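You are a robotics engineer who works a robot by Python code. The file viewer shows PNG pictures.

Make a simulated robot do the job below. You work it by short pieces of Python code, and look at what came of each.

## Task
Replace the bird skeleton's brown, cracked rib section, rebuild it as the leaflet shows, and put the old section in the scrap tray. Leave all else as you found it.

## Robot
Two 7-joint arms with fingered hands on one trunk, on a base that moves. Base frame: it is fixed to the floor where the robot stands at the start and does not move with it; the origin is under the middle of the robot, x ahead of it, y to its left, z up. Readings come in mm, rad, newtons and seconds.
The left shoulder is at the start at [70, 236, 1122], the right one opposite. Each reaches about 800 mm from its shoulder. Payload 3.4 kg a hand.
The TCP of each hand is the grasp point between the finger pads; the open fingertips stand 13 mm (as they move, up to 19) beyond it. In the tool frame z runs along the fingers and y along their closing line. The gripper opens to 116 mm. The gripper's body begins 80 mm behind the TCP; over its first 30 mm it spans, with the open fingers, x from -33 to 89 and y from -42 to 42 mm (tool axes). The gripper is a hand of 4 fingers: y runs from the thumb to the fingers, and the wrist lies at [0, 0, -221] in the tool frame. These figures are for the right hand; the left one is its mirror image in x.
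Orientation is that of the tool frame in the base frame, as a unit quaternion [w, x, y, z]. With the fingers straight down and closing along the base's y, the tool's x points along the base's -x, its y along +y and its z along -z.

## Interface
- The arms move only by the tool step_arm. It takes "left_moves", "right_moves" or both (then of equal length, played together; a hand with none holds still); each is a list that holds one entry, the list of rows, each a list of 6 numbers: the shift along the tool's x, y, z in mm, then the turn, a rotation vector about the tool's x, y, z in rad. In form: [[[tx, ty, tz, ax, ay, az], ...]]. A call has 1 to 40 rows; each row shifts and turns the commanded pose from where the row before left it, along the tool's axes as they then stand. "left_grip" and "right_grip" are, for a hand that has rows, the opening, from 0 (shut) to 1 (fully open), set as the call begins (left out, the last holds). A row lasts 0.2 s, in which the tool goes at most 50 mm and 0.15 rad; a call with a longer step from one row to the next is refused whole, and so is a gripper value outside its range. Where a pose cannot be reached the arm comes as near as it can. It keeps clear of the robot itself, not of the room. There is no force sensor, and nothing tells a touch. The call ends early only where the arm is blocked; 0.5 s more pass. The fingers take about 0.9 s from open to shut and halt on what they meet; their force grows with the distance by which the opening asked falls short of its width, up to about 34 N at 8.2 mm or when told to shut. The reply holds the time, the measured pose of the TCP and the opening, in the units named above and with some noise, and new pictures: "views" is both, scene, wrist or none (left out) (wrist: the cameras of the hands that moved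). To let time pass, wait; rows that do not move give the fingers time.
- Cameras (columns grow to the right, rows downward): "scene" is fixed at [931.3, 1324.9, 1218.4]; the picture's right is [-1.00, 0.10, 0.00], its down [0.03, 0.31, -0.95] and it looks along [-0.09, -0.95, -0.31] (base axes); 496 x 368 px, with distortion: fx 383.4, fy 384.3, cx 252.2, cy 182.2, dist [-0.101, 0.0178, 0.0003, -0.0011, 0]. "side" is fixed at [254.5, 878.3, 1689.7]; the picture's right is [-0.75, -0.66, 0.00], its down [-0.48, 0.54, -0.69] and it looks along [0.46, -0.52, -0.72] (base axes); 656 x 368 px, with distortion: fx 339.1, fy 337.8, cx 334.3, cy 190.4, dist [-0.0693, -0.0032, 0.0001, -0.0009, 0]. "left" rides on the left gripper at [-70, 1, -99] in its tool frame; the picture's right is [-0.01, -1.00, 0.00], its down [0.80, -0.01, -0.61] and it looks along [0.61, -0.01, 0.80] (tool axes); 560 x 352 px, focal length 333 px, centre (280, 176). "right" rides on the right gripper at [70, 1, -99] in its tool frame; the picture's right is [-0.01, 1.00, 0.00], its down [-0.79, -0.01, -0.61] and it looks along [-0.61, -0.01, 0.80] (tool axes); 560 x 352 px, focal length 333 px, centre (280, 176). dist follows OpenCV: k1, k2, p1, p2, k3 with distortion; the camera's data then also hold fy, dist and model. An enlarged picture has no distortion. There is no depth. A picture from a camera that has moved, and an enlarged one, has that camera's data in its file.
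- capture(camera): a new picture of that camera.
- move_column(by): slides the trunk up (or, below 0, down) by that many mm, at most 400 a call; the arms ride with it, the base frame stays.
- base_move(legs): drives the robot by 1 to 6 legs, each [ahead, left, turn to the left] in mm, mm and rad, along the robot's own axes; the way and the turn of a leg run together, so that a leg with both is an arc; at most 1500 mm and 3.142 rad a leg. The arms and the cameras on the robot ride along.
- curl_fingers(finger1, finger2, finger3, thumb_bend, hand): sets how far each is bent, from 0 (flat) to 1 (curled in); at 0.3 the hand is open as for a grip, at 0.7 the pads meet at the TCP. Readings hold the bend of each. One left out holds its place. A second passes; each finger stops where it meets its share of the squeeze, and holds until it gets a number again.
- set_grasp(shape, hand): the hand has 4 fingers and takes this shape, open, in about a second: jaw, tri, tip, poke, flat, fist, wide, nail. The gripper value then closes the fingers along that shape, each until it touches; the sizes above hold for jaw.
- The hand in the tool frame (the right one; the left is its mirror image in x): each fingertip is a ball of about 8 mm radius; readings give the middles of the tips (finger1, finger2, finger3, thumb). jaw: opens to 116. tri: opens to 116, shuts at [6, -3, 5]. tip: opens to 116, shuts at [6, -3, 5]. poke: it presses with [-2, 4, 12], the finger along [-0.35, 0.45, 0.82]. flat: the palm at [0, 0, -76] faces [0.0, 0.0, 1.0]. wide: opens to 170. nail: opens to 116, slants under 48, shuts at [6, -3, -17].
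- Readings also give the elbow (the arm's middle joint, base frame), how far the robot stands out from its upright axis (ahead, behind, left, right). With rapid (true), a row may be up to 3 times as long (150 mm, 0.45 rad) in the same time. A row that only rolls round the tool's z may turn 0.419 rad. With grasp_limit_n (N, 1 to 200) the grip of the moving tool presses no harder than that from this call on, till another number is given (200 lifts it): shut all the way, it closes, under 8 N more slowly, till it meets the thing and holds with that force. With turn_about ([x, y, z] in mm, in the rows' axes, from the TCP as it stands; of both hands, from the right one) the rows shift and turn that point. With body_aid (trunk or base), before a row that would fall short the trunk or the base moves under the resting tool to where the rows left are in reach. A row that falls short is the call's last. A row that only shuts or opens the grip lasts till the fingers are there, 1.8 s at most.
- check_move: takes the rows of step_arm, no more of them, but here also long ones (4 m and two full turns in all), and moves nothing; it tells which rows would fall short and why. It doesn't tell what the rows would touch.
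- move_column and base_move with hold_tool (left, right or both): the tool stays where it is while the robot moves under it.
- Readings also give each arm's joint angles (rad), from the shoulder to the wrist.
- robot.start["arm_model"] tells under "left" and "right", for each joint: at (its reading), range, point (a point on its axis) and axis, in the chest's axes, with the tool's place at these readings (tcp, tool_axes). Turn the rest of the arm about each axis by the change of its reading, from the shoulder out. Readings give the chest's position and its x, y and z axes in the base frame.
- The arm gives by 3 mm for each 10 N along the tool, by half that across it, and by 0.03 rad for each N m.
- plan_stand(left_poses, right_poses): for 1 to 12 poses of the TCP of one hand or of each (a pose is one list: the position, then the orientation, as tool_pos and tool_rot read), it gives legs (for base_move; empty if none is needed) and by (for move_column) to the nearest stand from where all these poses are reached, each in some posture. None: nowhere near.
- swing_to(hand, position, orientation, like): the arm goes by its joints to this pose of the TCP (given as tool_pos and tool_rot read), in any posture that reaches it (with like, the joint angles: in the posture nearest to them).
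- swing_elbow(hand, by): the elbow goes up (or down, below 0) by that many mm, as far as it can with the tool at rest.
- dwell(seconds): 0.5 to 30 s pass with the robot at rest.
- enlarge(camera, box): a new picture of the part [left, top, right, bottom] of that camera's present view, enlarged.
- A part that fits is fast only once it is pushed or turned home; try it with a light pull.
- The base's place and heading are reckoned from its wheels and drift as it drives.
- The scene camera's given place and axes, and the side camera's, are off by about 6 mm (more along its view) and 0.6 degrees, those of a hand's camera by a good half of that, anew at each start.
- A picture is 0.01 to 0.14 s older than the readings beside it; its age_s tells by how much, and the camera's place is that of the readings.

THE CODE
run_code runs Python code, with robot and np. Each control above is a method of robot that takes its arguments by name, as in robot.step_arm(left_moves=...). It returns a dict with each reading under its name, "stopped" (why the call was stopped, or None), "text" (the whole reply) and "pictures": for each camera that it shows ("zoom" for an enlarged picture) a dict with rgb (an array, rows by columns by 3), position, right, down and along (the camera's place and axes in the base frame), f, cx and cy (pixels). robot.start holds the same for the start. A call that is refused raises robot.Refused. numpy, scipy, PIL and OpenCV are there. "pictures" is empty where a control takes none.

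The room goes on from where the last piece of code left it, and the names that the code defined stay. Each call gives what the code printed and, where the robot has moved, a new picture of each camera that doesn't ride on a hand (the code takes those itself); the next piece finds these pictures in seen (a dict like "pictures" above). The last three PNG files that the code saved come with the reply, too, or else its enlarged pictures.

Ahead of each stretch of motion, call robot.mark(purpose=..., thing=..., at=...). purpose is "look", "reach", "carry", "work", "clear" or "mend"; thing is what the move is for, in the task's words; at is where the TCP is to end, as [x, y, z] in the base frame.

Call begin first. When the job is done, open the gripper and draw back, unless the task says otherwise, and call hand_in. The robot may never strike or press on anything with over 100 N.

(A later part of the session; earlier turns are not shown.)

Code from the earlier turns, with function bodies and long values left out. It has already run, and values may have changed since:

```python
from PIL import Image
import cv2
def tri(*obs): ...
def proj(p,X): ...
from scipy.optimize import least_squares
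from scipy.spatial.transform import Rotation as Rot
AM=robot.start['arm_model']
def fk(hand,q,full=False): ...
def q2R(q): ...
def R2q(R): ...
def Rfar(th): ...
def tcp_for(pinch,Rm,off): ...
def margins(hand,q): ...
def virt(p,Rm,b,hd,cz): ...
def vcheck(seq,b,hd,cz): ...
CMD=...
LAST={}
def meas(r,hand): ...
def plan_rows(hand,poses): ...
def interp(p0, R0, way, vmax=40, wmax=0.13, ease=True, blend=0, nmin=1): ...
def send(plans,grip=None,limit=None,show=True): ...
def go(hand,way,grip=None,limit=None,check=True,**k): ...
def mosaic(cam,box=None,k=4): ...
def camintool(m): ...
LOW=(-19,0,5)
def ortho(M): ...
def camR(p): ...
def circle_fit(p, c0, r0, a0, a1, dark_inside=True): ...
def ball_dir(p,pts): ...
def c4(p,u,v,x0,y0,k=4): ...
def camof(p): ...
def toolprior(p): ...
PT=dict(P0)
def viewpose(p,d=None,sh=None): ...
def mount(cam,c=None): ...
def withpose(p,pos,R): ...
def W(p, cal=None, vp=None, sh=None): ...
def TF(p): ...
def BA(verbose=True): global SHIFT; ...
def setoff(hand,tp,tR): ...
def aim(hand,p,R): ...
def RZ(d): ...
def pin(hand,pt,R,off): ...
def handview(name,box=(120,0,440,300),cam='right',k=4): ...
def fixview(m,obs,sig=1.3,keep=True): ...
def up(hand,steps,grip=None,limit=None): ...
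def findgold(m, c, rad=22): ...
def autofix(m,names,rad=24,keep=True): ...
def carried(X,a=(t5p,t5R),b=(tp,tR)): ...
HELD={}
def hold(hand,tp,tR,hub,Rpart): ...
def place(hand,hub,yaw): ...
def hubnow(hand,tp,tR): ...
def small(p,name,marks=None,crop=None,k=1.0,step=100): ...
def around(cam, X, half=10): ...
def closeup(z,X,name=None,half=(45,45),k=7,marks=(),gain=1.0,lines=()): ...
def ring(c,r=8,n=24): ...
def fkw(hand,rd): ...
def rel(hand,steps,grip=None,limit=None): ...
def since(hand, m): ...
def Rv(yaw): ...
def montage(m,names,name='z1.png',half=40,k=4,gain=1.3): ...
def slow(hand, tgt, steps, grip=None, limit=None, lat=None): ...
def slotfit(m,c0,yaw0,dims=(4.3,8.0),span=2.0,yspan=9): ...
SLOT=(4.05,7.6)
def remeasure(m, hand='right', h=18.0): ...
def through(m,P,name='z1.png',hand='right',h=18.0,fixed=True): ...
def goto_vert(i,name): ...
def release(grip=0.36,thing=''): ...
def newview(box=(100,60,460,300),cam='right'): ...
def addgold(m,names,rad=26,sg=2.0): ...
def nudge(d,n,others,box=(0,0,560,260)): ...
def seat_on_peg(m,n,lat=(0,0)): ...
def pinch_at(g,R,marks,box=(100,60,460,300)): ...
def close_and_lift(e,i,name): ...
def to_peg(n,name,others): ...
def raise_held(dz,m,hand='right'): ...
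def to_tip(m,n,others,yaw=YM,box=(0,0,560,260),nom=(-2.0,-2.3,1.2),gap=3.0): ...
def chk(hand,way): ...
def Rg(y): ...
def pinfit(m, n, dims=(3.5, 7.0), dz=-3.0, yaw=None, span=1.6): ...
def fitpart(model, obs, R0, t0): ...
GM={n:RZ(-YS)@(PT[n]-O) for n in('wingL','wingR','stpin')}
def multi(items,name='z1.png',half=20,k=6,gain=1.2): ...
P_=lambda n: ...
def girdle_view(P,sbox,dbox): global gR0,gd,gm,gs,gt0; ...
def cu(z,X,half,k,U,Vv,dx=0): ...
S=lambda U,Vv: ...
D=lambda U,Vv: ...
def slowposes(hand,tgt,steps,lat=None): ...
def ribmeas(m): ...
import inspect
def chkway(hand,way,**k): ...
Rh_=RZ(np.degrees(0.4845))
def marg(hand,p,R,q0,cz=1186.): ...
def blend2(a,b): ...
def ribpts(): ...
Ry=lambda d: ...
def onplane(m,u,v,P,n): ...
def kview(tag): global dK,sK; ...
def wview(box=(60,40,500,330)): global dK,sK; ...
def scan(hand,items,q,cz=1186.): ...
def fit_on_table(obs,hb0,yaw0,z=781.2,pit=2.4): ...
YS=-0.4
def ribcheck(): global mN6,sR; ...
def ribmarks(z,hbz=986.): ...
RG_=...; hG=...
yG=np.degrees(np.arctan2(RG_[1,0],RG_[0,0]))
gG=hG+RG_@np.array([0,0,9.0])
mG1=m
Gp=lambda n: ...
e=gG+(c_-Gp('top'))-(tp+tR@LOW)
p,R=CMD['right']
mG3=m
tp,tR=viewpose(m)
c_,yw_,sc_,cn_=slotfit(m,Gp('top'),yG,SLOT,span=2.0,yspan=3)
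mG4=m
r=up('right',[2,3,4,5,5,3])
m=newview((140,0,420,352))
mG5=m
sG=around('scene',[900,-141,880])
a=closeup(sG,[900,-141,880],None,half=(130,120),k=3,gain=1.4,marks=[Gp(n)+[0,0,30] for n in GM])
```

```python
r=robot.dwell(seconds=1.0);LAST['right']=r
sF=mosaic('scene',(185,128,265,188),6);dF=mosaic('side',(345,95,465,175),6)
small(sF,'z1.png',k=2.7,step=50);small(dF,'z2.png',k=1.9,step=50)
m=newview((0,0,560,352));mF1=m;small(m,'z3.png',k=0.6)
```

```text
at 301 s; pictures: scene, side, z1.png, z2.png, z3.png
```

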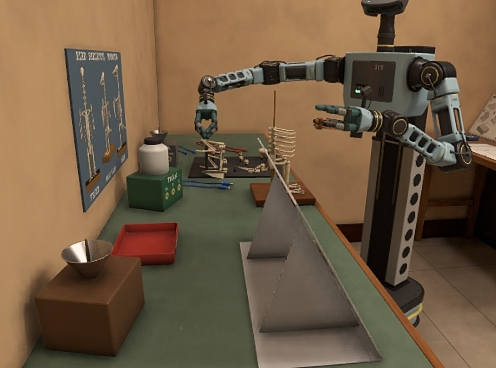

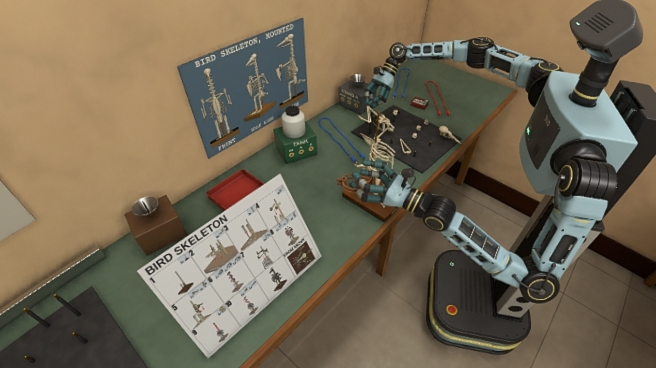

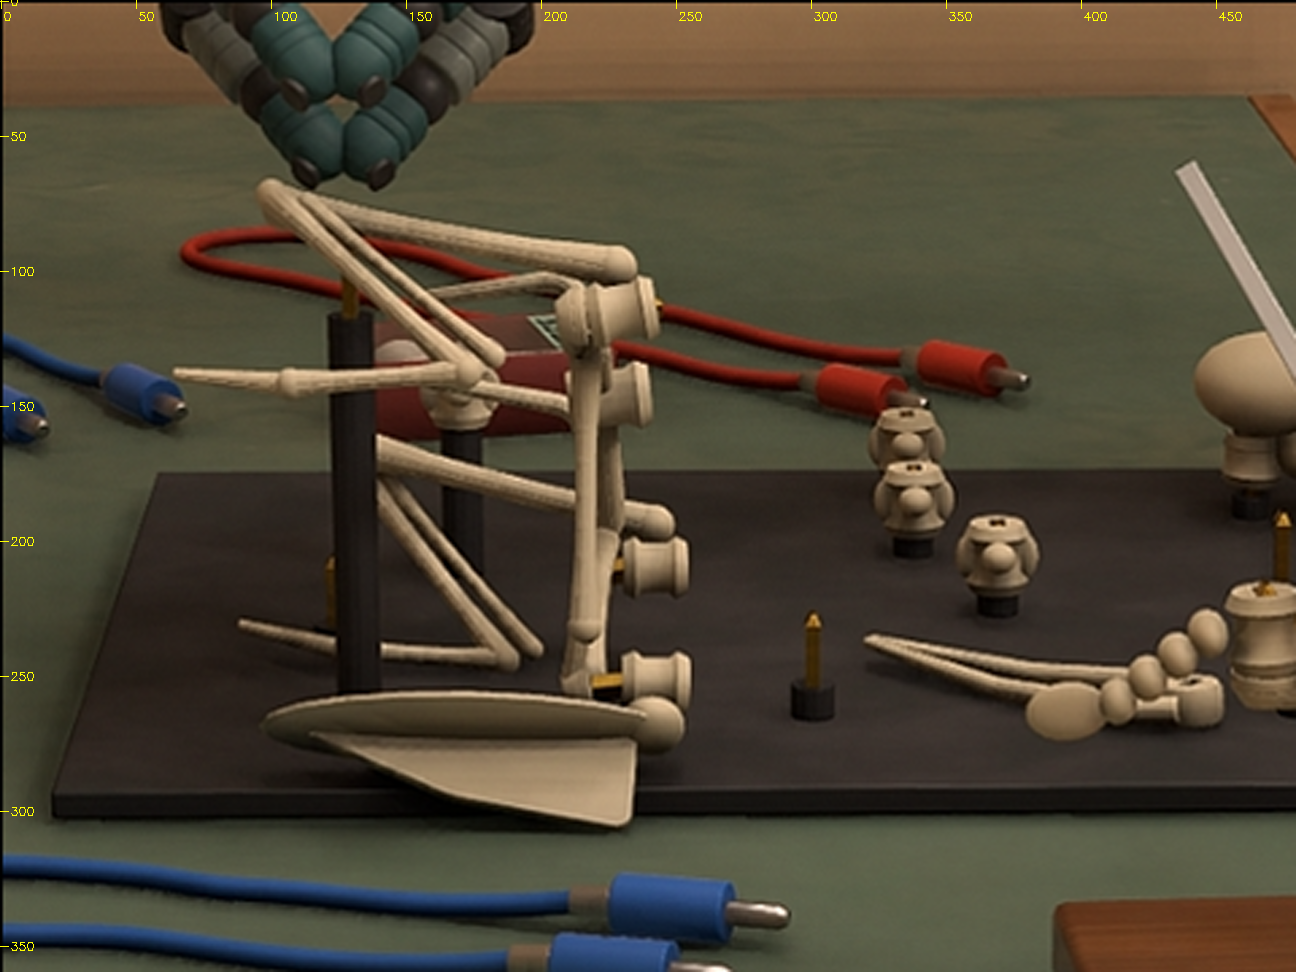

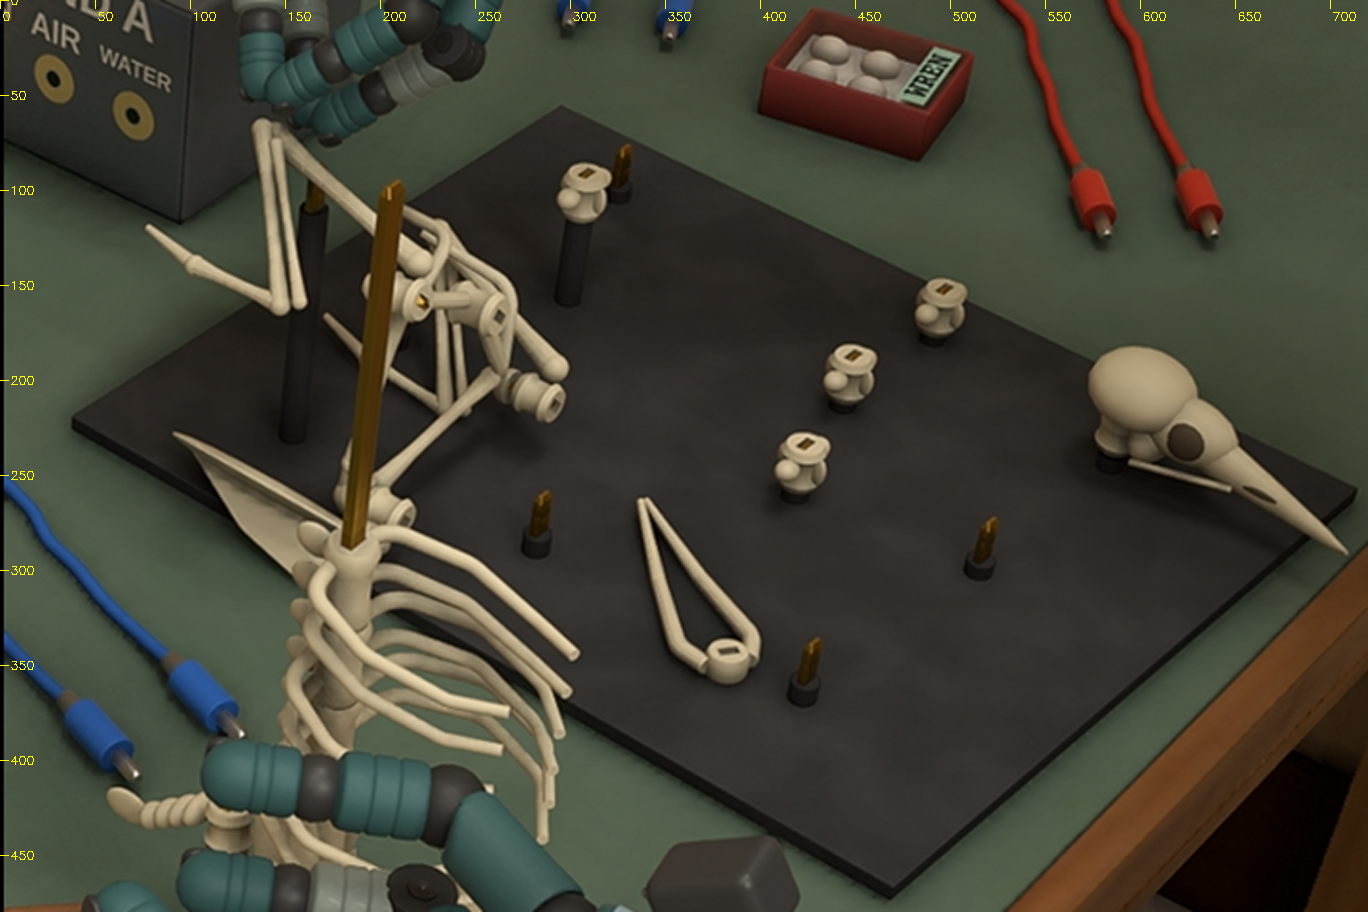

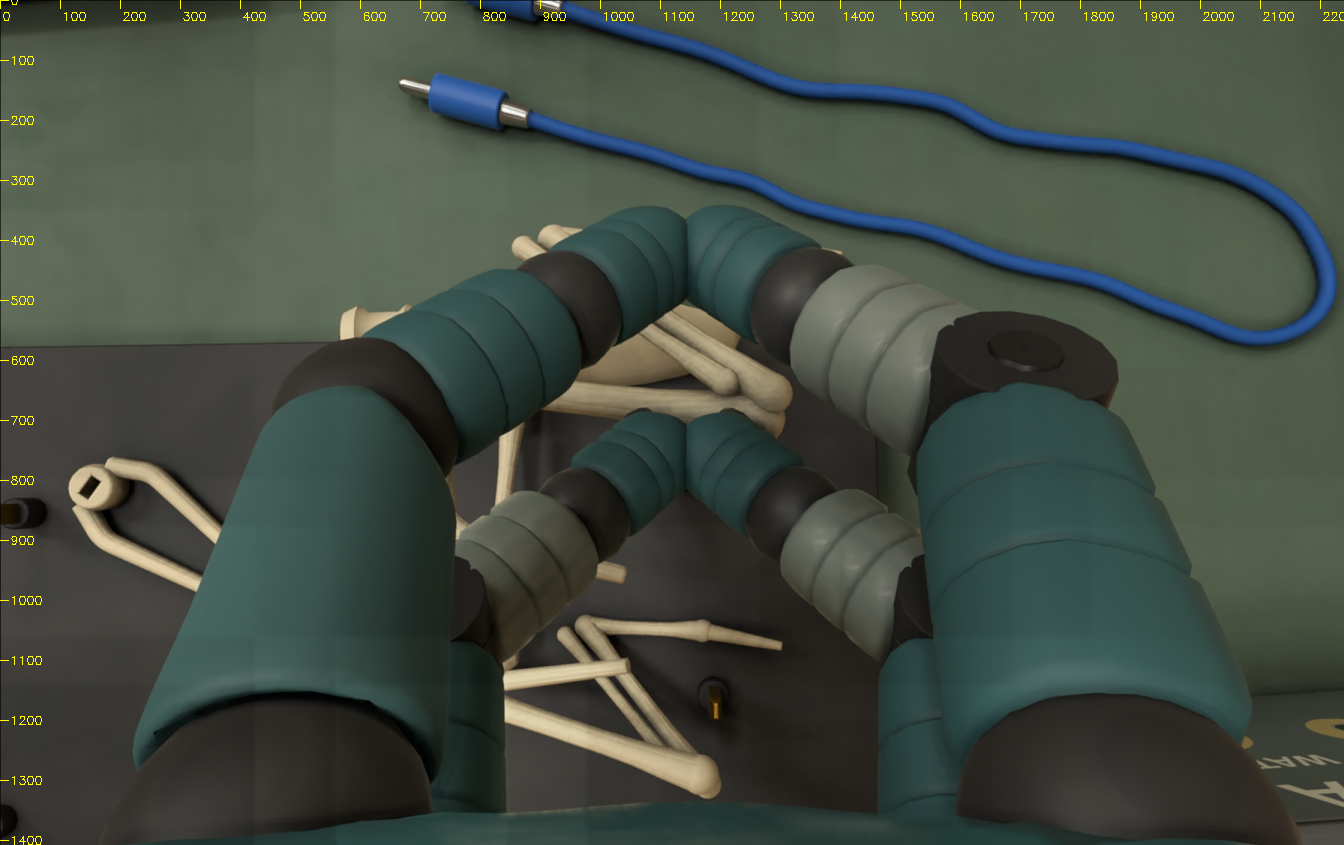

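```python
def pick(p,name,crop,k,marks=()): 
    mm=dict(p);mm['rgb']=(p['rgb']*1.35).clip(0,255).astype(np.uint8);return small(mm,name,crop=crop,k=k,step=10,marks=marks)
pick(sF,'z1.png',(140,85,270,285),5.0);pick(dF,'z2.png',(170,100,320,300),5.0)
obs=dict(top=((239,146),(262,167)),wingL=((244,112.5),(222.5,158.5)),wR=((252.5,210),(290,212)),st=((253.5,252),(211,271)))
for n,(a,b) in obs.items(): print(n,tri((W(sF),*a),(W(dF),*b)))
Image.fromarray(np.hstack([small(mG1,None,crop=(600,150,1450,1400),k=0.8)])).save('z3.png')
```

```text
top (array([ 865.7, -158.5,  864.9]), array([0.3, 0.3]))
wingL (array([ 865.5, -105.3,  899.3]), array([0.1, 0.1]))
wR (array([ 855.6, -190.1,  813.4]), array([0.3, 0.3]))
st (array([ 860.8, -101.3,  809.3]), array([0.8, 0.8]))
at 301 s; pictures: z1.png, z2.png, z3.png
```

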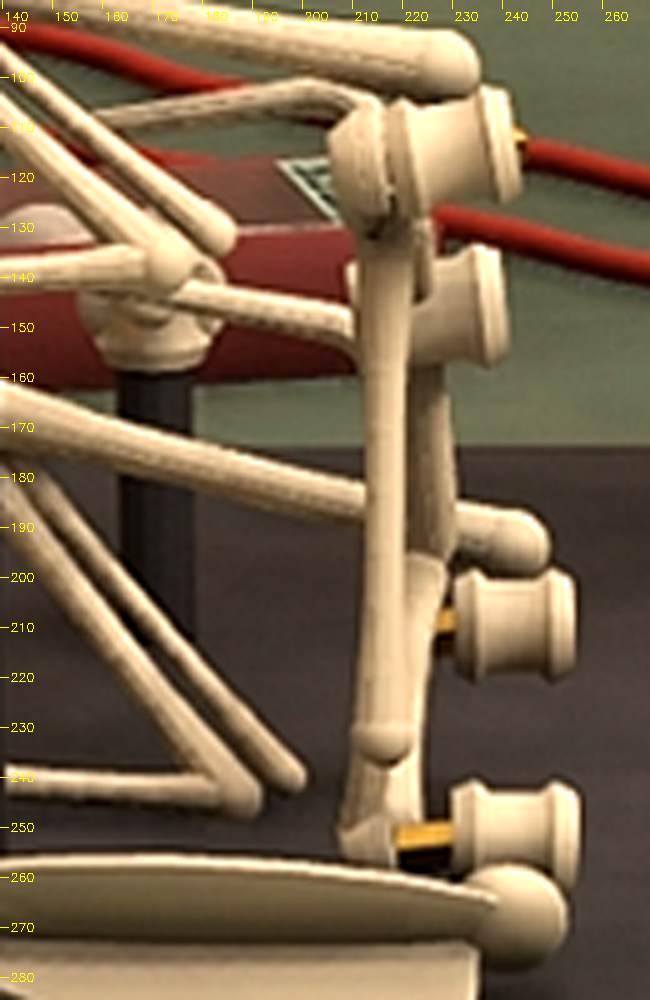

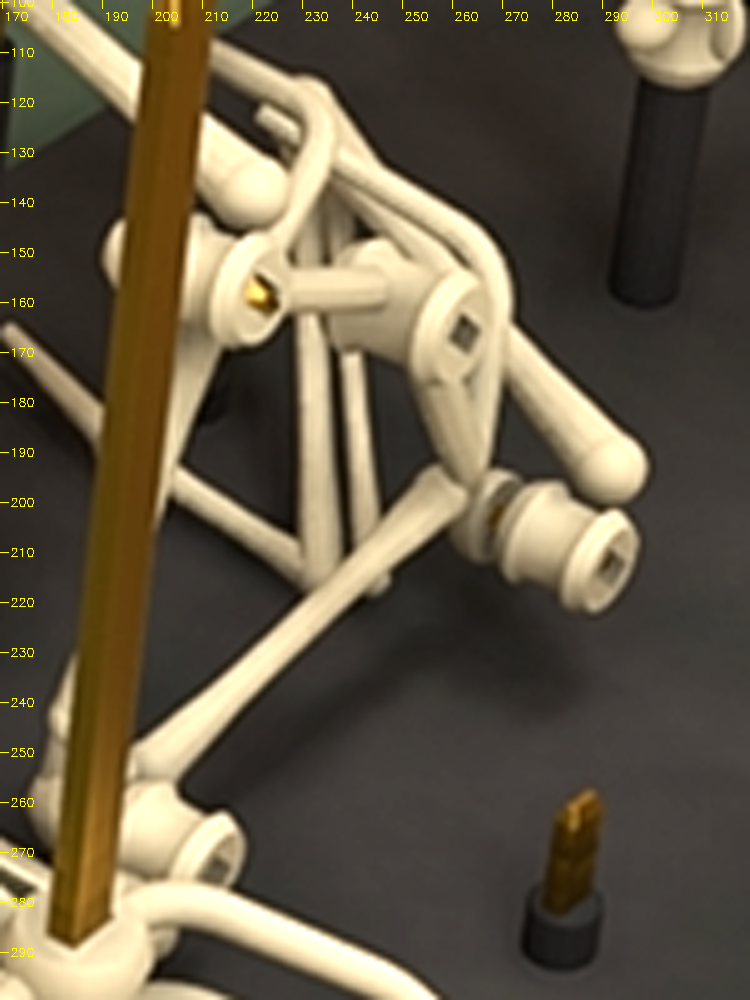

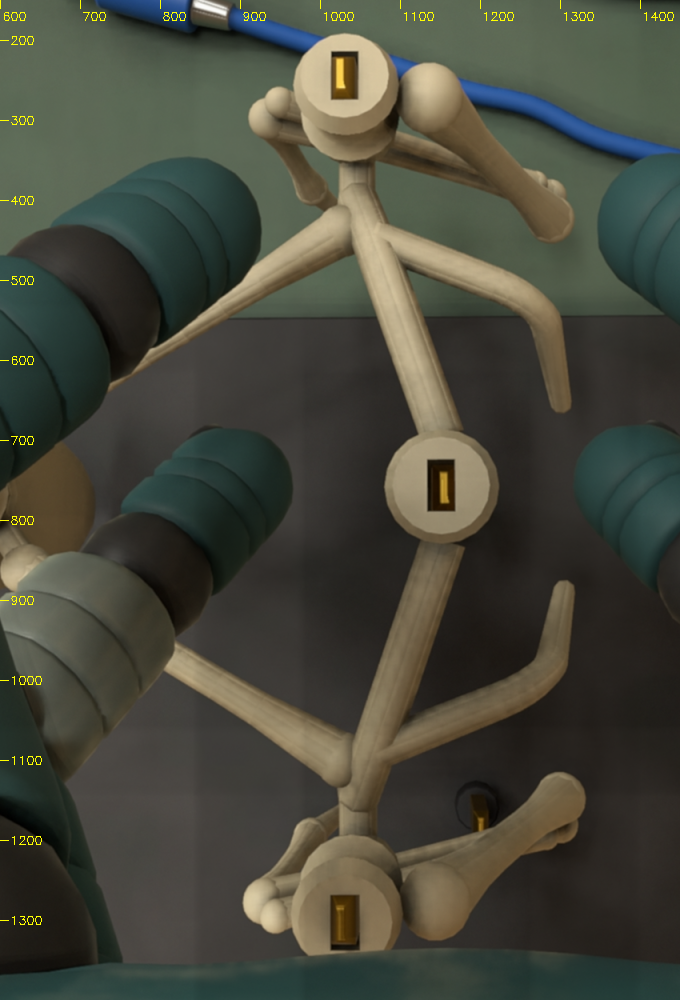

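```python
def fit_girdle(obs,R0,t0):
    def pt(n,x):
        return {'wR':np.array([-14.5,-60.3,20+x[6]]),'st':np.array([-80.3,0,10+x[7]])}.get(n,GM.get(n))
    def f(x):
        R=Rot.from_rotvec(x[:3]).as_matrix()@R0
        return np.r_[np.concatenate([(proj(W(p),t0+x[3:6]+R@pt(n,x))-[u,v])/(0.7 if camof(p) in('scene','side') else 1.5) for n,p,u,v in obs]),(x[6]-7)/1.5,(x[7]-8.5)/1.0]
    s=least_squares(f,np.r_[np.zeros(6),7,8],x_scale=[.01]*3+[1]*5);R=Rot.from_rotvec(s.x[:3]).as_matrix()@R0
    print(s.fun.round(1),s.x[6:]);return R,t0+s.x[3:6]
R0=np.array([[0,-.71,.70],[0,.70,.71],[-1,0,0]]).T;R0=ortho(R0) if abs(np.linalg.det(R0)-1)<0.1 else None
RF_,hF=fit_girdle([('top',sF,238,146),('top',dF,262.3,166),('wingL',sF,244,112),('wingL',dF,223,158.5),('wR',sF,252,209.5),('wR',dF,291.8,212),('st',sF,253,252),('st',dF,213,272)],R0,np.array([884,-158,865.]))
print(RF_,hF)
gF=hF+RF_@np.array([0,0,10.]);RT0=np.array([[0,1,0],[1,0,0],[0,0,-1.]]).T   # tool axes in the frame's axes
RP=RF_@RT0;TRI=np.array([6,-2,5.]);print('pinch',gF,'\n',RP)
q=np.array(LAST['right']['right_joint angles'])
def slerp(Ra,Rb,f): return Ra@Rot.from_rotvec(f*Rot.from_matrix(Ra.T@Rb).as_rotvec()).as_matrix()
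Rnow=CMD['right'][1];Rup=RZ(90)@Rfar(0)
items=[('f%.1f'%f,(930-130*f,-130-30*f,1010-60*f),slerp(Rnow,RP,f)) for f in (0,.3,.6,.8)]+[('pre',tcp_for(gF,RP,TRI)-40*RP[:,2],RP),('pick',tcp_for(gF,RP,TRI),RP),('lift',tcp_for(gF,RP,TRI)+[-10,0,60],slerp(RP,Rup,.2)),('l2',(850,-150,1020),slerp(RP,Rup,.6)),('l3',(840,-100,1080),Rup),('corr',(832,47,1168),Rup),('hover',(729,139,1168),Rup),('low',(729,139,1060),Rup)]
for cz in(1186.,1280.):
    print(cz);_=scan('right',items,q,cz)
```

```text
[ 0.2 -0.7 -0.7 -1.4 -0.6  2.4  1.1  0.6  0.7  0.5 -0.4  0.5  0.4 -1.8 -0.5 -0.4 -1.3 -0.1] [5.03 8.43]
[[ 0.07  0.05 -1.  ]
 [-0.71  0.7  -0.01]
 [ 0.7   0.71  0.09]] [ 884.35 -159.19  863.72]
pinch [ 874.39 -159.33  864.58] 
 [[ 0.05  0.07  1.  ]
 [ 0.7  -0.71  0.01]
 [ 0.71  0.7  -0.09]]
1186.0
f0.0 [ 930 -130 1010] [ 1.11  0.89 -0.76  1.03 -1.42  1.4  -2.6 ] err 0.0 margin 0.4 elbow [ 640. -388. 1122.]
f0.3 [ 891. -139.  992.] [ 0.8   1.33 -0.84  1.81 -1.74  0.74 -1.99] err 0.0 margin 0.7 elbow [ 578. -489. 1139.]
f0.6 [ 852. -148.  974.] [-0.09  0.69  0.03  2.21 -2.83  0.99 -1.76] err 0.2 margin 0.03 elbow [ 481. -444.  974.]
f0.8 [ 826. -154.  962.] [-0.17 -0.4   0.36  2.26 -2.86  0.71 -2.87] err 22.7 margin 0.0 elbow [ 329. -215.  930.]
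pre [ 829. -166.  866.] [-0.24 -0.4   0.31  1.83 -2.77 -0.07 -3.  ] err 12.8 margin 0.0 elbow [ 313. -222.  932.]
pick [ 869. -165.  862.] [-0.08 -0.4   0.4   1.71 -2.82 -0.03 -3.  ] err 7.6 margin 0.0 elbow [ 351. -205.  929.]
lift [ 859. -165.  922.] [-0.06 -0.4   0.46  2.08 -2.86  0.65 -3.  ] err 34.8 margin 0.0 elbow [ 354. -205.  928.]
l2 [ 850 -150 1020] [ 1.34  1.24 -1.26  2.02 -2.1   1.35 -1.6 ] err 0.0 margin 0.5 elbow [ 607. -461. 1168.]
l3 [ 840 -100 1080] [ 2.08  0.68 -2.04  1.24 -1.16  1.58 -2.19] err 0.0 margin 0.43 elbow [ 643. -332. 1287.]
corr [ 832   47 1168] [ 1.98 -0.07 -2.14  0.2  -0.91  1.83 -2.4 ] err 10.0 margin 0.17 elbow [ 594. -137. 1282.]
hover [ 729  139 1168] [ 2.01 -0.29 -2.01  0.22 -0.94  1.85 -2.15] err 4.5 margin 0.11 elbow [ 550.  -93. 1283.]
low [ 729  139 1060] [ 1.89 -0.04 -1.9   0.75 -1.1   1.59 -1.92] err 0.0 margin 0.36 elbow [ 602. -138. 1264.]
1280.0
f0.0 [ 930 -130 1010] [ 0.89  0.78 -0.58  0.94 -1.55  1.33 -2.75] err 0.0 margin 0.25 elbow [ 629. -371. 1170.]
f0.3 [ 891. -139.  992.] [ 0.46  1.18 -0.66  1.7  -1.87  0.62 -2.08] err 0.0 margin 0.81 elbow [ 570. -477. 1182.]
f0.6 [ 852. -148.  974.] [-0.1  -0.07  0.3   2.02 -2.84  0.87 -2.6 ] err 0.2 margin 0.02 elbow [ 384. -283. 1005.]
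f0.8 [ 826. -154.  962.] [-0.23 -0.4   0.34  2.02 -2.86  0.42 -2.9 ] err 6.3 margin 0.0 elbow [ 315. -222. 1025.]
pre [ 829. -166.  866.] [-0.16 -0.31  0.31  1.46 -2.75 -0.33 -2.95] err 0.2 margin 0.05 elbow [ 342. -234. 1016.]
pick [ 869. -165.  862.] [-0.02 -0.25  0.35  1.32 -2.75 -0.33 -2.94] err 0.1 margin 0.06 elbow [ 381. -232. 1012.]
lift [ 859. -165.  922.] [-0.1  -0.37  0.45  1.82 -2.86  0.38 -3.  ] err 19.5 margin 0.0 elbow [ 350. -215. 1020.]
l2 [ 850 -150 1020] [ 1.25  1.23 -1.46  1.98 -2.29  1.13 -1.48] err 0.0 margin 0.53 elbow [ 606. -460. 1245.]
l3 [ 840 -100 1080] [ 1.84  0.75 -1.92  1.32 -1.34  1.46 -2.13] err 0.0 margin 0.55 elbow [ 656. -342. 1328.]
corr [ 832   47 1168] [ 1.9   0.11 -2.03  0.59 -1.05  1.63 -2.24] err 0.0 margin 0.38 elbow [ 625. -175. 1358.]
hover [ 729  139 1168] [ 1.92 -0.06 -1.92  0.71 -1.07  1.61 -1.93] err 0.0 margin 0.34 elbow [ 598. -135. 1364.]
low [ 729  139 1060] [ 1.68  0.01 -1.8   0.84 -1.34  1.48 -1.85] err 0.0 margin 0.41 elbow [ 620. -145. 1303.]
at 301 s; pictures: none, as the robot has not moved
```

```python
rg=np.array(AM['right']['range'])
def allsol(p,R,cz,hand='right',q1s=np.arange(-0.4,2.5,0.3)):
    pc=Rh_.T@(np.array(p)-[220,-115,cz]);Rc=Rh_.T@R;out=[]
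    for q1 in q1s:
        best=[]
        for seed in ([0.6,-1.8,1.8,-2.2,1.2,0],[0.6,-1.8,1.8,1.0,-1.2,0],[0.6,-0.3,1.8,-2.2,1.0,0],[0.6,-0.3,1.8,0.5,-1.0,0]):
            f=lambda x:(lambda pr:np.r_[pr[0]-pc,200*Rot.from_matrix(pr[1]@Rc.T).as_rotvec()])(fk(hand,np.r_[q1,x]))
            s=least_squares(f,seed,max_nfev=60)
            if np.linalg.norm(s.fun)<0.5:
                qq=np.r_[q1,s.x];qq=(qq+np.pi)%(2*np.pi)-np.pi
                mgn=np.minimum(qq-rg[:,0],rg[:,1]-qq).min()
                if mgn>0 and not any(np.abs(qq-b).max()<0.05 for b in best): best.append(qq);out.append((qq,mgn,np.array([220,-115,cz])+Rh_@fk(hand,qq,True)[2][3]))
    return out
for cz in(1186.,1280.):
    print('cz',cz)
    for qq,mgn,el in allsol(tcp_for(gF,RP,TRI),RP,cz): print(qq.round(2),round(mgn,2),el.round())
```

```text
cz 1186.0
[-0.1   0.43 -0.32  1.73  1.98  0.82 -0.75] 0.79 [ 441. -385.  932.]
[-0.1   0.43 -0.32  1.73 -1.16 -0.82  2.39] 0.61 [ 440. -385.  932.]
[ 0.2   0.8  -0.85  1.73  2.24  1.17 -0.5 ] 0.62 [ 527. -427.  988.]
[ 0.2   0.8  -0.85  1.73 -0.9  -1.17  2.64] 0.36 [ 527. -426.  988.]
[ 0.5   0.92 -1.25  1.73  2.39  1.32 -0.35] 0.47 [ 570. -425. 1025.]
[ 0.5   0.92 -1.25  1.73 -0.75 -1.32  2.79] 0.21 [ 570. -425. 1025.]
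[ 0.8   0.94 -1.63  1.73  2.52  1.43 -0.22] 0.34 [ 601. -413. 1057.]
[ 0.8   0.94 -1.63  1.73 -0.62 -1.43  2.92] 0.08 [ 601. -413. 1057.]
[ 1.1   0.89 -2.01  1.73  2.67  1.52 -0.08] 0.19 [ 628. -391. 1088.]
[ 1.4   0.74 -2.43  1.73 -0.24 -1.6  -3.  ] 0.01 [ 653. -347. 1128.]
cz 1280.0
[ 0.2   0.59 -0.88  1.32  1.99  1.07 -0.24] 0.87 [ 511. -382. 1049.]
[ 0.2   0.59 -0.88  1.32 -1.15 -1.07  2.9 ] 0.1 [ 511. -382. 1049.]
[ 0.5   0.71 -1.38  1.32  2.28  1.28 -0.1 ] 0.58 [ 563. -379. 1084.]
[ 0.8   0.7  -1.85  1.32  2.54  1.42  0.06] 0.33 [ 601. -357. 1116.]
[ 1.1   0.55 -2.37  1.32 -0.26 -1.53 -2.85] 0.15 [ 632. -308. 1152.]
at 301 s; pictures: none, as the robot has not moved
```

```python
pickp=tcp_for(gF,RP,TRI)
robot.mark(purpose='mend',thing='shoulder frame (fallen on the mat)',at=pickp.round().tolist())
p,R=CMD['right']
r=go('right',[(p+[0,0,50],R),(np.array([905,-170,1090.]),R)],vmax=40,blend=10)
r=robot.set_grasp(shape='tri',hand='right');LAST['right']=r;print(r['right_fingertips'],r['right_bend'],r['right_finger_gap'])
q=np.array(r['right_joint angles'])
pre=pickp+[-45,0,150]
sols=[s for s in allsol(pre,RP,1186.,q1s=np.arange(0.2,1.5,0.2)) if s[0][4]>1.5]
for qq,mgn,el in sols: print(qq.round(2),round(mgn,2),el.round())
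qT=max(sols,key=lambda s:min(s[1],0.45)+0.05*s[0][0])[0];print('to',qT)
for f in np.linspace(0,1,9):
    pp,RR_=fk('right',q+(qT-q)*f);print(round(f,2),(np.array([220,-115,1186])+Rh_@pp).round(),(Rh_@RR_)[:,2].round(2))
```

```text
right t 302.9 n 6 stop None pos [ 903.3 -172.7 1090.9] dpos [-1.7 -2.7  0.9] drot(deg) [-0.3  -0.13 -0.  ] gap 0.0 q [ 1.74  1.18 -1.59  1.23 -0.95  1.3  -2.57] chest z 1187.5
[[18.9, 60.6, 7.3], [-19.0, 62.4, 6.0], [-19.0, -62.5, 6.1], [19.1, -62.5, 5.5]] [0.33, 0.32, 0.32, 0.3] 115.5
[ 0.2   1.02 -0.7   2.29  2.54  1.43 -0.84] 0.23 [ 541. -467. 1035.]
[ 0.4   1.11 -0.92  2.29  2.6   1.49 -0.73] 0.23 [ 562. -469. 1063.]
[ 0.6   1.16 -1.14  2.29  2.65  1.54 -0.66] 0.21 [ 577. -467. 1084.]
[ 0.8   1.19 -1.35  2.29  2.69  1.57 -0.59] 0.17 [ 588. -464. 1102.]
[ 1.    1.2  -1.56  2.29  2.73  1.6  -0.53] 0.13 [ 598. -460. 1118.]
[ 1.2   1.19 -1.77  2.29  2.77  1.62 -0.47] 0.09 [ 606. -455. 1135.]
[ 1.4   1.17 -1.98  2.29  2.82  1.65 -0.4 ] 0.04 [ 615. -448. 1152.]
to [ 0.4   1.11 -0.92  2.29  2.6   1.49 -0.73]
0.0 [ 899. -173. 1092.] [ 0.05  0.67 -0.74]
0.12 [ 802.  -94. 1113.] [-0.32  0.84 -0.44]
0.25 [ 725.  -61. 1166.] [-0.56  0.83  0.  ]
0.38 [ 693.  -65. 1231.] [-0.56  0.68  0.47]
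0.5 [ 710.  -93. 1276.] [-0.31  0.46  0.83]
0.62 [ 761. -127. 1279.] [0.11 0.24 0.96]
0.75 [ 818. -153. 1227.] [0.57 0.08 0.82]
0.88 [ 847. -166. 1130.] [0.9  0.01 0.43]
1.0 [ 824. -165. 1012.] [ 1.    0.01 -0.09]
at 304 s; pictures: scene, side
```

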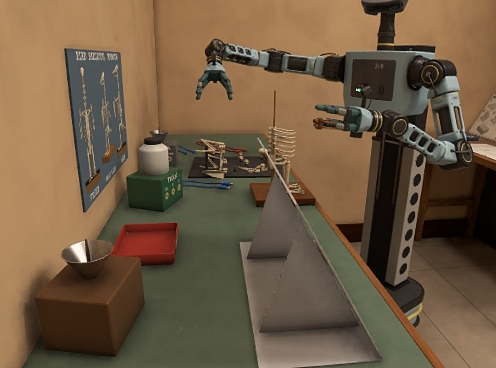

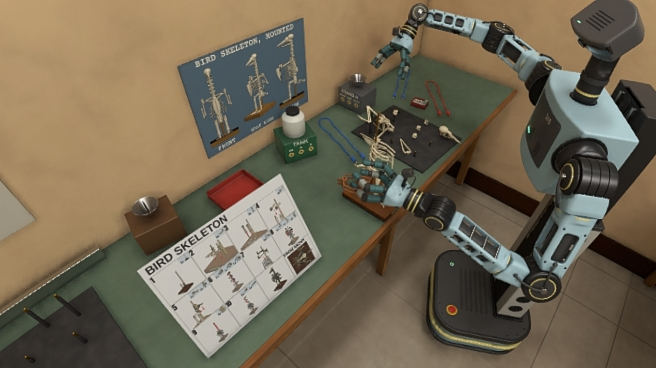

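```python
for gv in (0.36,0.11):
    r=rel('right',[[0,0,0]],grip=gv,limit=8);print(gv,r['right_fingertips'],r['right_bend'],r['right_finger_gap'])
m=newview((0,0,560,352));small(m,'z1.png',k=0.5)
z=around('scene',CMD['right'][0]+[0,-20,20]);closeup(z,CMD['right'][0]+[0,-20,20],'z2.png',half=(120,100),k=3,gain=1.4)
```

```text
right t 305.7 n 1 stop None pos [ 903.2 -172.7 1091. ] dpos [-1.8 -2.7  1. ] drot(deg) [-0.35 -0.09  0.1 ] gap 40.9 q [ 1.74  1.18 -1.59  1.23 -0.95  1.31 -2.57] chest z 1187.5
0.36 [[19.4, 28.7, 4.8], [-18.7, 28.3, 4.7], [-18.8, -29.0, 4.8], [18.7, -28.1, 4.7]] [0.56, 0.56, 0.55, 0.56] 40.9
right t 307.0 n 1 stop None pos [ 903.2 -172.7 1091. ] dpos [-1.8 -2.7  1. ] drot(deg) [-0.35 -0.09  0.1 ] gap 13.1 q [ 1.74  1.18 -1.59  1.23 -0.95  1.31 -2.57] chest z 1187.5
0.11 [[18.4, 13.2, 3.9], [-19.6, 14.2, 3.9], [-19.1, -14.0, 3.3], [18.3, -13.9, 4.1]] [0.66, 0.66, 0.66, 0.65] 13.1
at 307 s; pictures: scene, side, z1.png, z2.png
```

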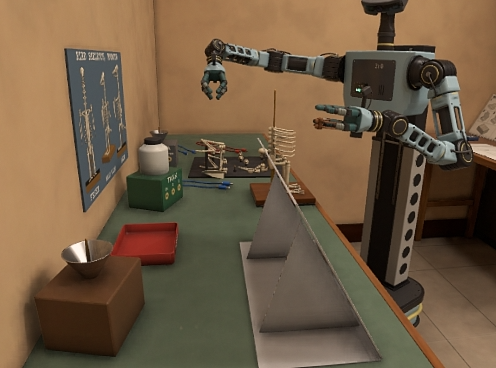

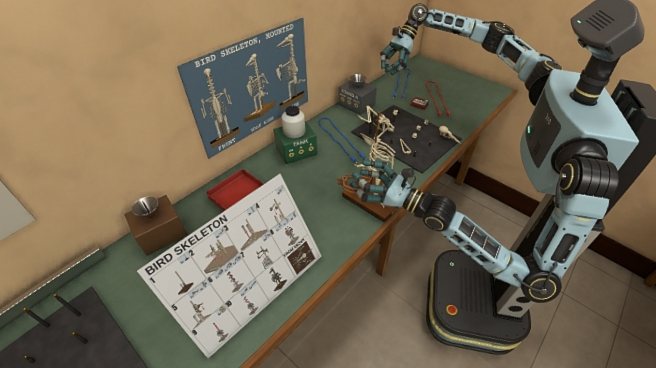

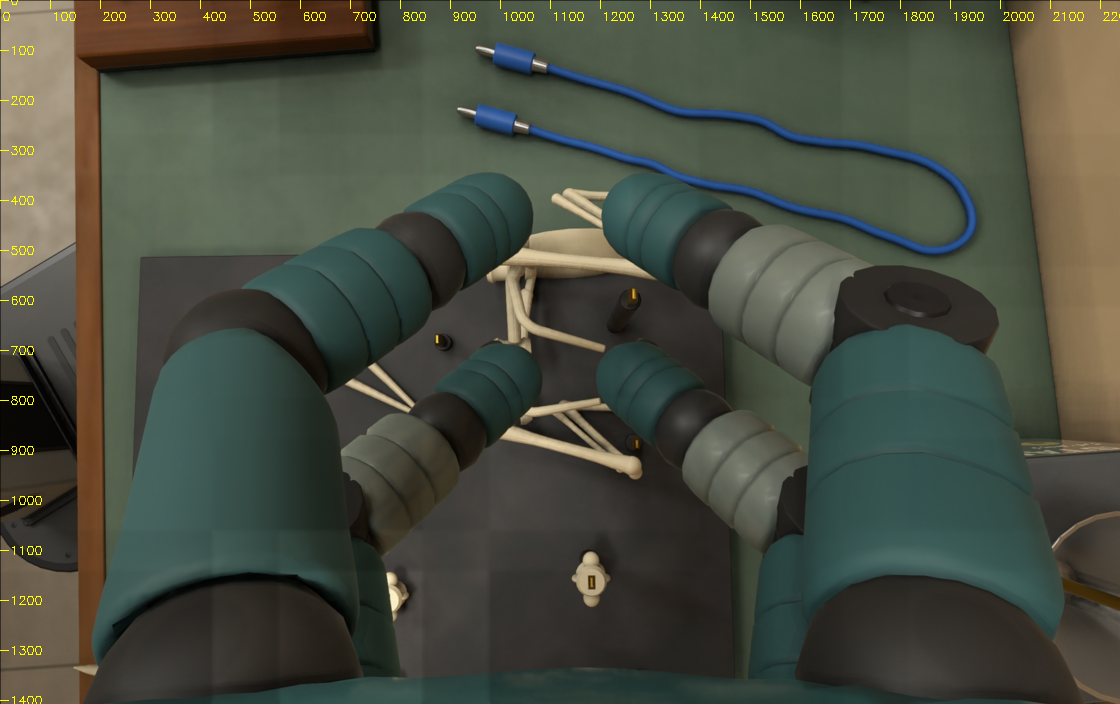

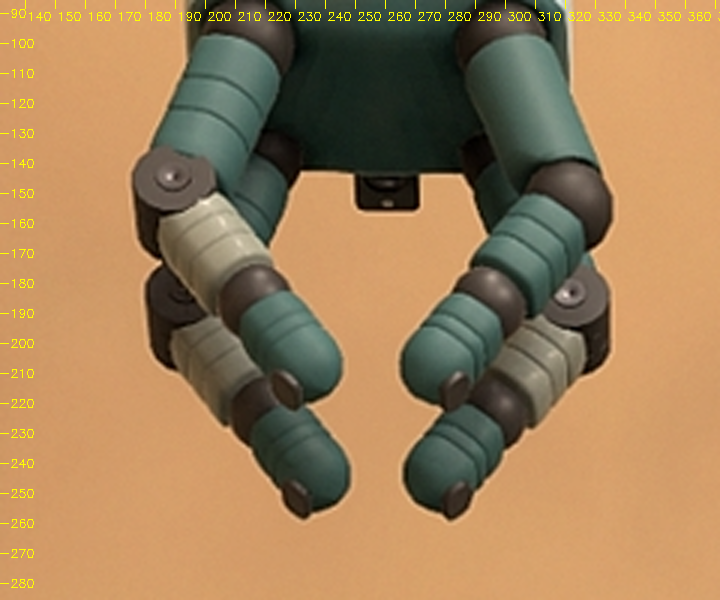

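```python
pickp=tcp_for(gF,RP,LOW);pre=pickp+[-55,0,115]
sols=[s for s in allsol(pre,RP,1186.,q1s=np.arange(0.0,1.3,0.2)) if s[0][4]>1.5]
for qq,mgn,el in sols: print(qq.round(2),round(mgn,2),el.round())
qT=min(sols,key=lambda s:abs(s[0][0]-0.4))[0]
r=robot.set_grasp(shape='jaw',hand='right');LAST['right']=r;t0_=r['t']
qx=Rot.from_matrix(RP).as_quat();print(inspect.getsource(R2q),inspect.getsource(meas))
try:
    r=robot.swing_to(hand='right',position=[float(x) for x in pre],orientation=[float(x) for x in np.r_[qx[3],qx[:3]]],like=[float(x) for x in qT]);LAST['right']=r
    CMD['right']=[pre.copy(),RP.copy()];print(r['text'],r['t']-t0_)
except robot.Refused as e: print('refused',e)
```

```text
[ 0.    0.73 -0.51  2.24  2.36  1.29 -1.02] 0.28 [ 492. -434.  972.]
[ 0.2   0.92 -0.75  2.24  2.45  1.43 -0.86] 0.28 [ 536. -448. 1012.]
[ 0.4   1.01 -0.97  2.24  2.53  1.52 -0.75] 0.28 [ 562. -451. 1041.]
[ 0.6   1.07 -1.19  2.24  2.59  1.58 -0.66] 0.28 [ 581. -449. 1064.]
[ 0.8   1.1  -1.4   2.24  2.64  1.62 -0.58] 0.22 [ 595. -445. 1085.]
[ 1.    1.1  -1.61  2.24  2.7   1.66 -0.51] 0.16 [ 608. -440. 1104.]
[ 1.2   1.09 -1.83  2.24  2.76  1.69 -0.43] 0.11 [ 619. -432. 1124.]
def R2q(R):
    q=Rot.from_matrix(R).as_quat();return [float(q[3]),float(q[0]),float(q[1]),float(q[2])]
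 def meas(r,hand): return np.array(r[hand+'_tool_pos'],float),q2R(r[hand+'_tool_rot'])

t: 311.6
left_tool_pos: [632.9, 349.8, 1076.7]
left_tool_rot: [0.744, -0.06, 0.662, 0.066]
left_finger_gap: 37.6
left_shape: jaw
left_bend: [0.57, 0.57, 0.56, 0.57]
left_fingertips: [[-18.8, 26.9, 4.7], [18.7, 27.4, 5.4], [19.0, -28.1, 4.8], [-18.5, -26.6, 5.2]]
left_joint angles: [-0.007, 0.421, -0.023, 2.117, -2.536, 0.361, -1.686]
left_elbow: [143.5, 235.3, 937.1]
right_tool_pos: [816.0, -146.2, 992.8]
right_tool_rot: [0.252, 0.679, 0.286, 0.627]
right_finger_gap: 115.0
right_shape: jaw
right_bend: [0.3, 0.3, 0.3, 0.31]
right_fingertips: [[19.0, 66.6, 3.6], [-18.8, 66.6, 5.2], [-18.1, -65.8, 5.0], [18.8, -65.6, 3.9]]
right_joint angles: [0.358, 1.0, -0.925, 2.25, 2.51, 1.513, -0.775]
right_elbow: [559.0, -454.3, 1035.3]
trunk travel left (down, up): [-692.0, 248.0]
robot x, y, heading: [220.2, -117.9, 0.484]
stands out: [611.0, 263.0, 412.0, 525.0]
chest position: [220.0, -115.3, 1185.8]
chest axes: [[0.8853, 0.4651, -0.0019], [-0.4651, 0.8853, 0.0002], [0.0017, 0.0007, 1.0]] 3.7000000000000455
at 312 s; pictures: scene, side
```

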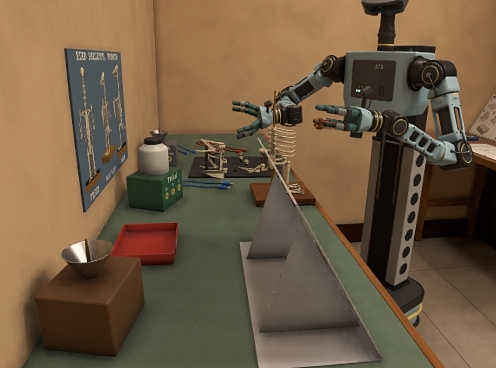

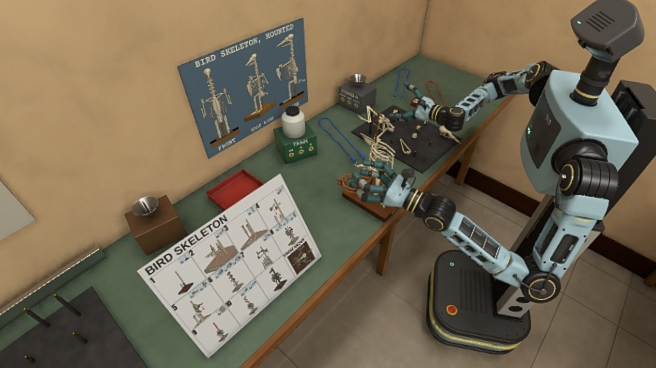

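```python
print(pre,meas(r,'right')[0]-pre,np.degrees(Rot.from_matrix(meas(r,'right')[1]@RP.T).as_rotvec()))
qA=np.array(r['right_joint angles']);Rup=RZ(90+YS)@Rfar(0)
upP=np.array([835,-40,1090.])
sols=[s for s in allsol(upP,Rup,1186.,q1s=np.arange(1.2,2.5,0.2)) if s[0][5]<0]
for qq,mgn,el in sols: print(qq.round(2),round(mgn,2),el.round())
qB=max(sols,key=lambda s:s[1])[0]
GE=np.array([[-14,60,-92],[-14,-60,-92],[-88,0,-88],[38,60,-65],[38,-60,-65],[-115,0,-5],[-14,72,20],[-14,-72,20]])  # far points of the frame
def wfk(qq,cz=1186.):
    pp,RR_=fk('right',qq);return np.array([220,-115,cz])+Rh_@pp,Rh_@RR_
path=[]
for f in np.linspace(0,1,25):
    pp,RR_=wfk(qA+(qB-qA)*f);path.append((pp,RR_))
    X=pp+RR_@LOW+(GE-[0,0,10])@(RR_@RT0.T).T
    if round(f*24)%3==0: print(round(f,2),pp.round(),'top dir',(-RR_[:,2]).round(2),'part z min',X[:,2].min().round(),'y max',X[:,1].max().round(),'x max',X[:,0].max().round())
d0=CMD['right'][0]-path[0][0]
way=[(pickp+[-40,0,5],RP),(pickp,RP),(pickp+[-10,0,70],RP),(pre+[20,0,15],RP)]+[(a+d0,b) for a,b in path[1:]]
c=robot.check_move(right_moves=[plan_rows('right',way)]);print(c['text'])
```

```text
[ 815.37 -146.08  993.52] [ 0.63 -0.12 -0.72] [-0.28  0.03  0.13]
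[ 1.6   0.49 -1.17  1.05  1.38 -1.95  1.03] 0.06 [ 663. -268. 1205.]
[ 1.8   0.52 -1.56  1.05  1.68 -1.78  1.04] 0.22 [ 658. -279. 1244.]
[ 2.    0.49 -1.94  1.05  1.97 -1.63  1.  ] 0.38 [ 647. -278. 1283.]
[ 2.2   0.37 -2.38  1.05  2.34 -1.46  0.89] 0.19 [ 625. -261. 1324.]
0.0 [ 813. -146.  997.] top dir [-1.   -0.02  0.08] part z min 901.0 y max -77.0 x max 920.0
0.12 [ 831.  -41. 1024.] top dir [-0.93 -0.38 -0.04] part z min 941.0 y max 56.0 x max 945.0
0.25 [ 819.   54. 1046.] top dir [-0.72 -0.69 -0.11] part z min 960.0 y max 178.0 x max 930.0
0.38 [ 789.  126. 1050.] top dir [-0.42 -0.9  -0.05] part z min 964.0 y max 251.0 x max 889.0
0.5 [ 760.  164. 1036.] top dir [-0.13 -0.98  0.14] part z min 946.0 y max 278.0 x max 840.0
0.62 [ 750.  163. 1013.] top dir [ 0.06 -0.9   0.42] part z min 897.0 y max 271.0 x max 813.0
0.75 [ 768.  123. 1001.] top dir [ 0.13 -0.69  0.72] part z min 868.0 y max 218.0 x max 823.0
0.88 [ 805.   51. 1023.] top dir [ 0.08 -0.36  0.93] part z min 894.0 y max 127.0 x max 856.0
1.0 [ 835.  -40. 1090.] top dir [-0. -0.  1.] part z min 983.0 y max 13.0 x max 873.0
every row is in reach
right fingertips at the last pose, as now bent (base frame): [[904.0, -22.0, 1083.0], [904.0, -60.0, 1082.0], [772.0, -59.0, 1082.0], [772.0, -21.0, 1083.0]]
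at 312 s; pictures: scene, side
```

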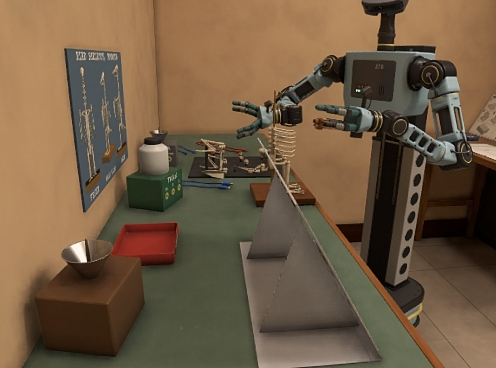

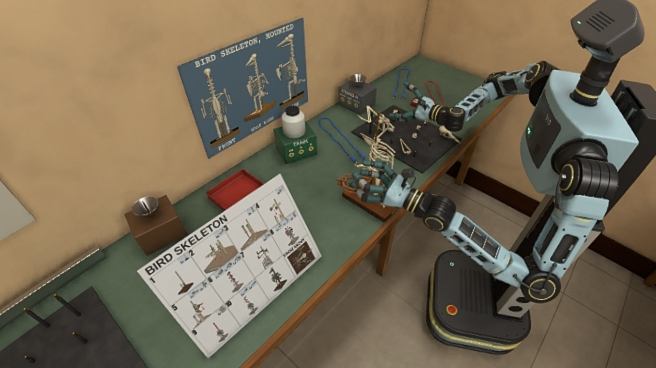

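```python
def ik_path(poses,q0,cz=1186.,wq=0.5):
    out=[];qq=q0.copy()
    for pp,RR_ in poses:
        pc=Rh_.T@(pp-[220,-115,cz]);Rc=Rh_.T@RR_;qp=qq.copy()
        s=least_squares(lambda x:(lambda pr:np.r_[pr[0]-pc,200*Rot.from_matrix(pr[1]@Rc.T).as_rotvec(),wq*(x-qp),0.3*np.exp(-np.minimum(x-rg[:,0],rg[:,1]-x)/0.15)])(fk('right',x)),np.clip(qq,rg[:,0]+.01,rg[:,1]-.01),bounds=(rg[:,0],rg[:,1]))
        qq=s.x;out.append((qq.copy(),np.linalg.norm(s.fun[:6])))
    return out
# wrist joints as in a plain swing, the arm's first four joints solved so that the hand stays over the mat
def designed(p0,p1,qa,qb,n=22,cz=1186.):
    out=[];x=qa[:4].copy()
    for f in np.linspace(0,1,n+1)[1:]:
        qm=qa+(qb-qa)*f;tgt=Rh_.T@(p0+(p1-p0)*f-[220,-115,cz])
        s=least_squares(lambda x:np.r_[fk('right',np.r_[x,qm[4:]])[0]-tgt,3*(x[0]-qm[0])],x);x=s.x;out.append(np.r_[x,qm[4:]])
    return out
pA=pickp+[-30,0,140];pB=np.array([835,-70,1080.])
qa=ik_path([(pA,RP)],qA)[0][0];qb=ik_path([(pB,Rup)],qB)[0][0];print(qa,qb)
QS=designed(pA,pB,qa,qb);path=[wfk(x) for x in QS]
for x,(pp,RR_) in list(zip(QS,path))[1::2]:
    X=pp+RR_@LOW+(GE-[0,0,10])@(RR_@RT0.T).T
    print(x.round(2),pp.round(),'top',(-RR_[:,2]).round(2),'zmin',X[:,2].min().round(),'ymax',X[:,1].max().round())
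base=[(pickp+[-40,0,5],RP),(pickp,RP),(pickp+[-10,0,70],RP),(pA,RP)]
for nm,wy in(('designed',base+path[:-1]+[(pB,Rup)]),('direct',base+[(pA+(pB-pA)*f,slerp(RP,Rup,f)) for f in np.linspace(0,1,13)[1:]])):
    c=robot.check_move(right_moves=[plan_rows('right',wy)]);print(nm,c['text'].split('\n')[0])
```

```text
[ 0.41  1.01 -0.86  2.22  2.61  1.46 -0.82] [ 2.02  0.61 -1.96  1.18  1.95 -1.6   1.  ]
[ 0.56  1.28 -1.09  2.26  2.55  1.18 -0.66] [ 840. -139. 1024.] top [-0.96 -0.27  0.02] zmin 923.0 ymax -71.0
[ 0.7   1.43 -1.23  2.25  2.49  0.9  -0.49] [ 839. -132. 1030.] top [-0.88 -0.47  0.03] zmin 928.0 ymax -46.0
[ 0.85  1.53 -1.33  2.22  2.43  0.62 -0.33] [ 839. -125. 1035.] top [-0.79 -0.61  0.07] zmin 936.0 ymax -27.0
[ 1.    1.57 -1.4   2.17  2.37  0.34 -0.16] [ 838. -118. 1041.] top [-0.67 -0.73  0.14] zmin 945.0 ymax -12.0
[ 1.14  1.58 -1.45  2.1   2.31  0.07  0.01] [ 838. -111. 1046.] top [-0.55 -0.81  0.22] zmin 955.0 ymax -0.0
[ 1.29  1.55 -1.49  2.01  2.25 -0.21  0.17] [ 837. -105. 1052.] top [-0.42 -0.85  0.32] zmin 948.0 ymax 9.0
[ 1.43  1.47 -1.52  1.9   2.19 -0.49  0.34] [ 837.  -98. 1058.] top [-0.29 -0.85  0.44] zmin 942.0 ymax 16.0
[ 1.58  1.36 -1.57  1.77  2.13 -0.77  0.5 ] [ 836.  -91. 1063.] top [-0.17 -0.8   0.58] zmin 937.0 ymax 19.0
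[ 1.73  1.2  -1.63  1.62  2.07 -1.05  0.67] [ 836.  -84. 1069.] top [-0.06 -0.67  0.74] zmin 936.0 ymax 17.0
[ 1.87  0.97 -1.73  1.43  2.01 -1.33  0.84] [ 835.  -77. 1074.] top [ 0.02 -0.44  0.9 ] zmin 943.0 ymax 6.0
[ 2.02  0.61 -1.96  1.18  1.95 -1.6   1.  ] [ 835.  -70. 1080.] top [0. 0. 1.] zmin 973.0 ymax -17.0
designed every row is in reach
direct right hand would fall short: row 13, 14, 15, 16 (row 13: the arm would meet the robot's body; short by 10.0 mm and 0.175 rad; another posture of the arm reaches the last pose; with body_aid the robot looks for a place from which the rows are in reach)
at 312 s; pictures: scene, side
```

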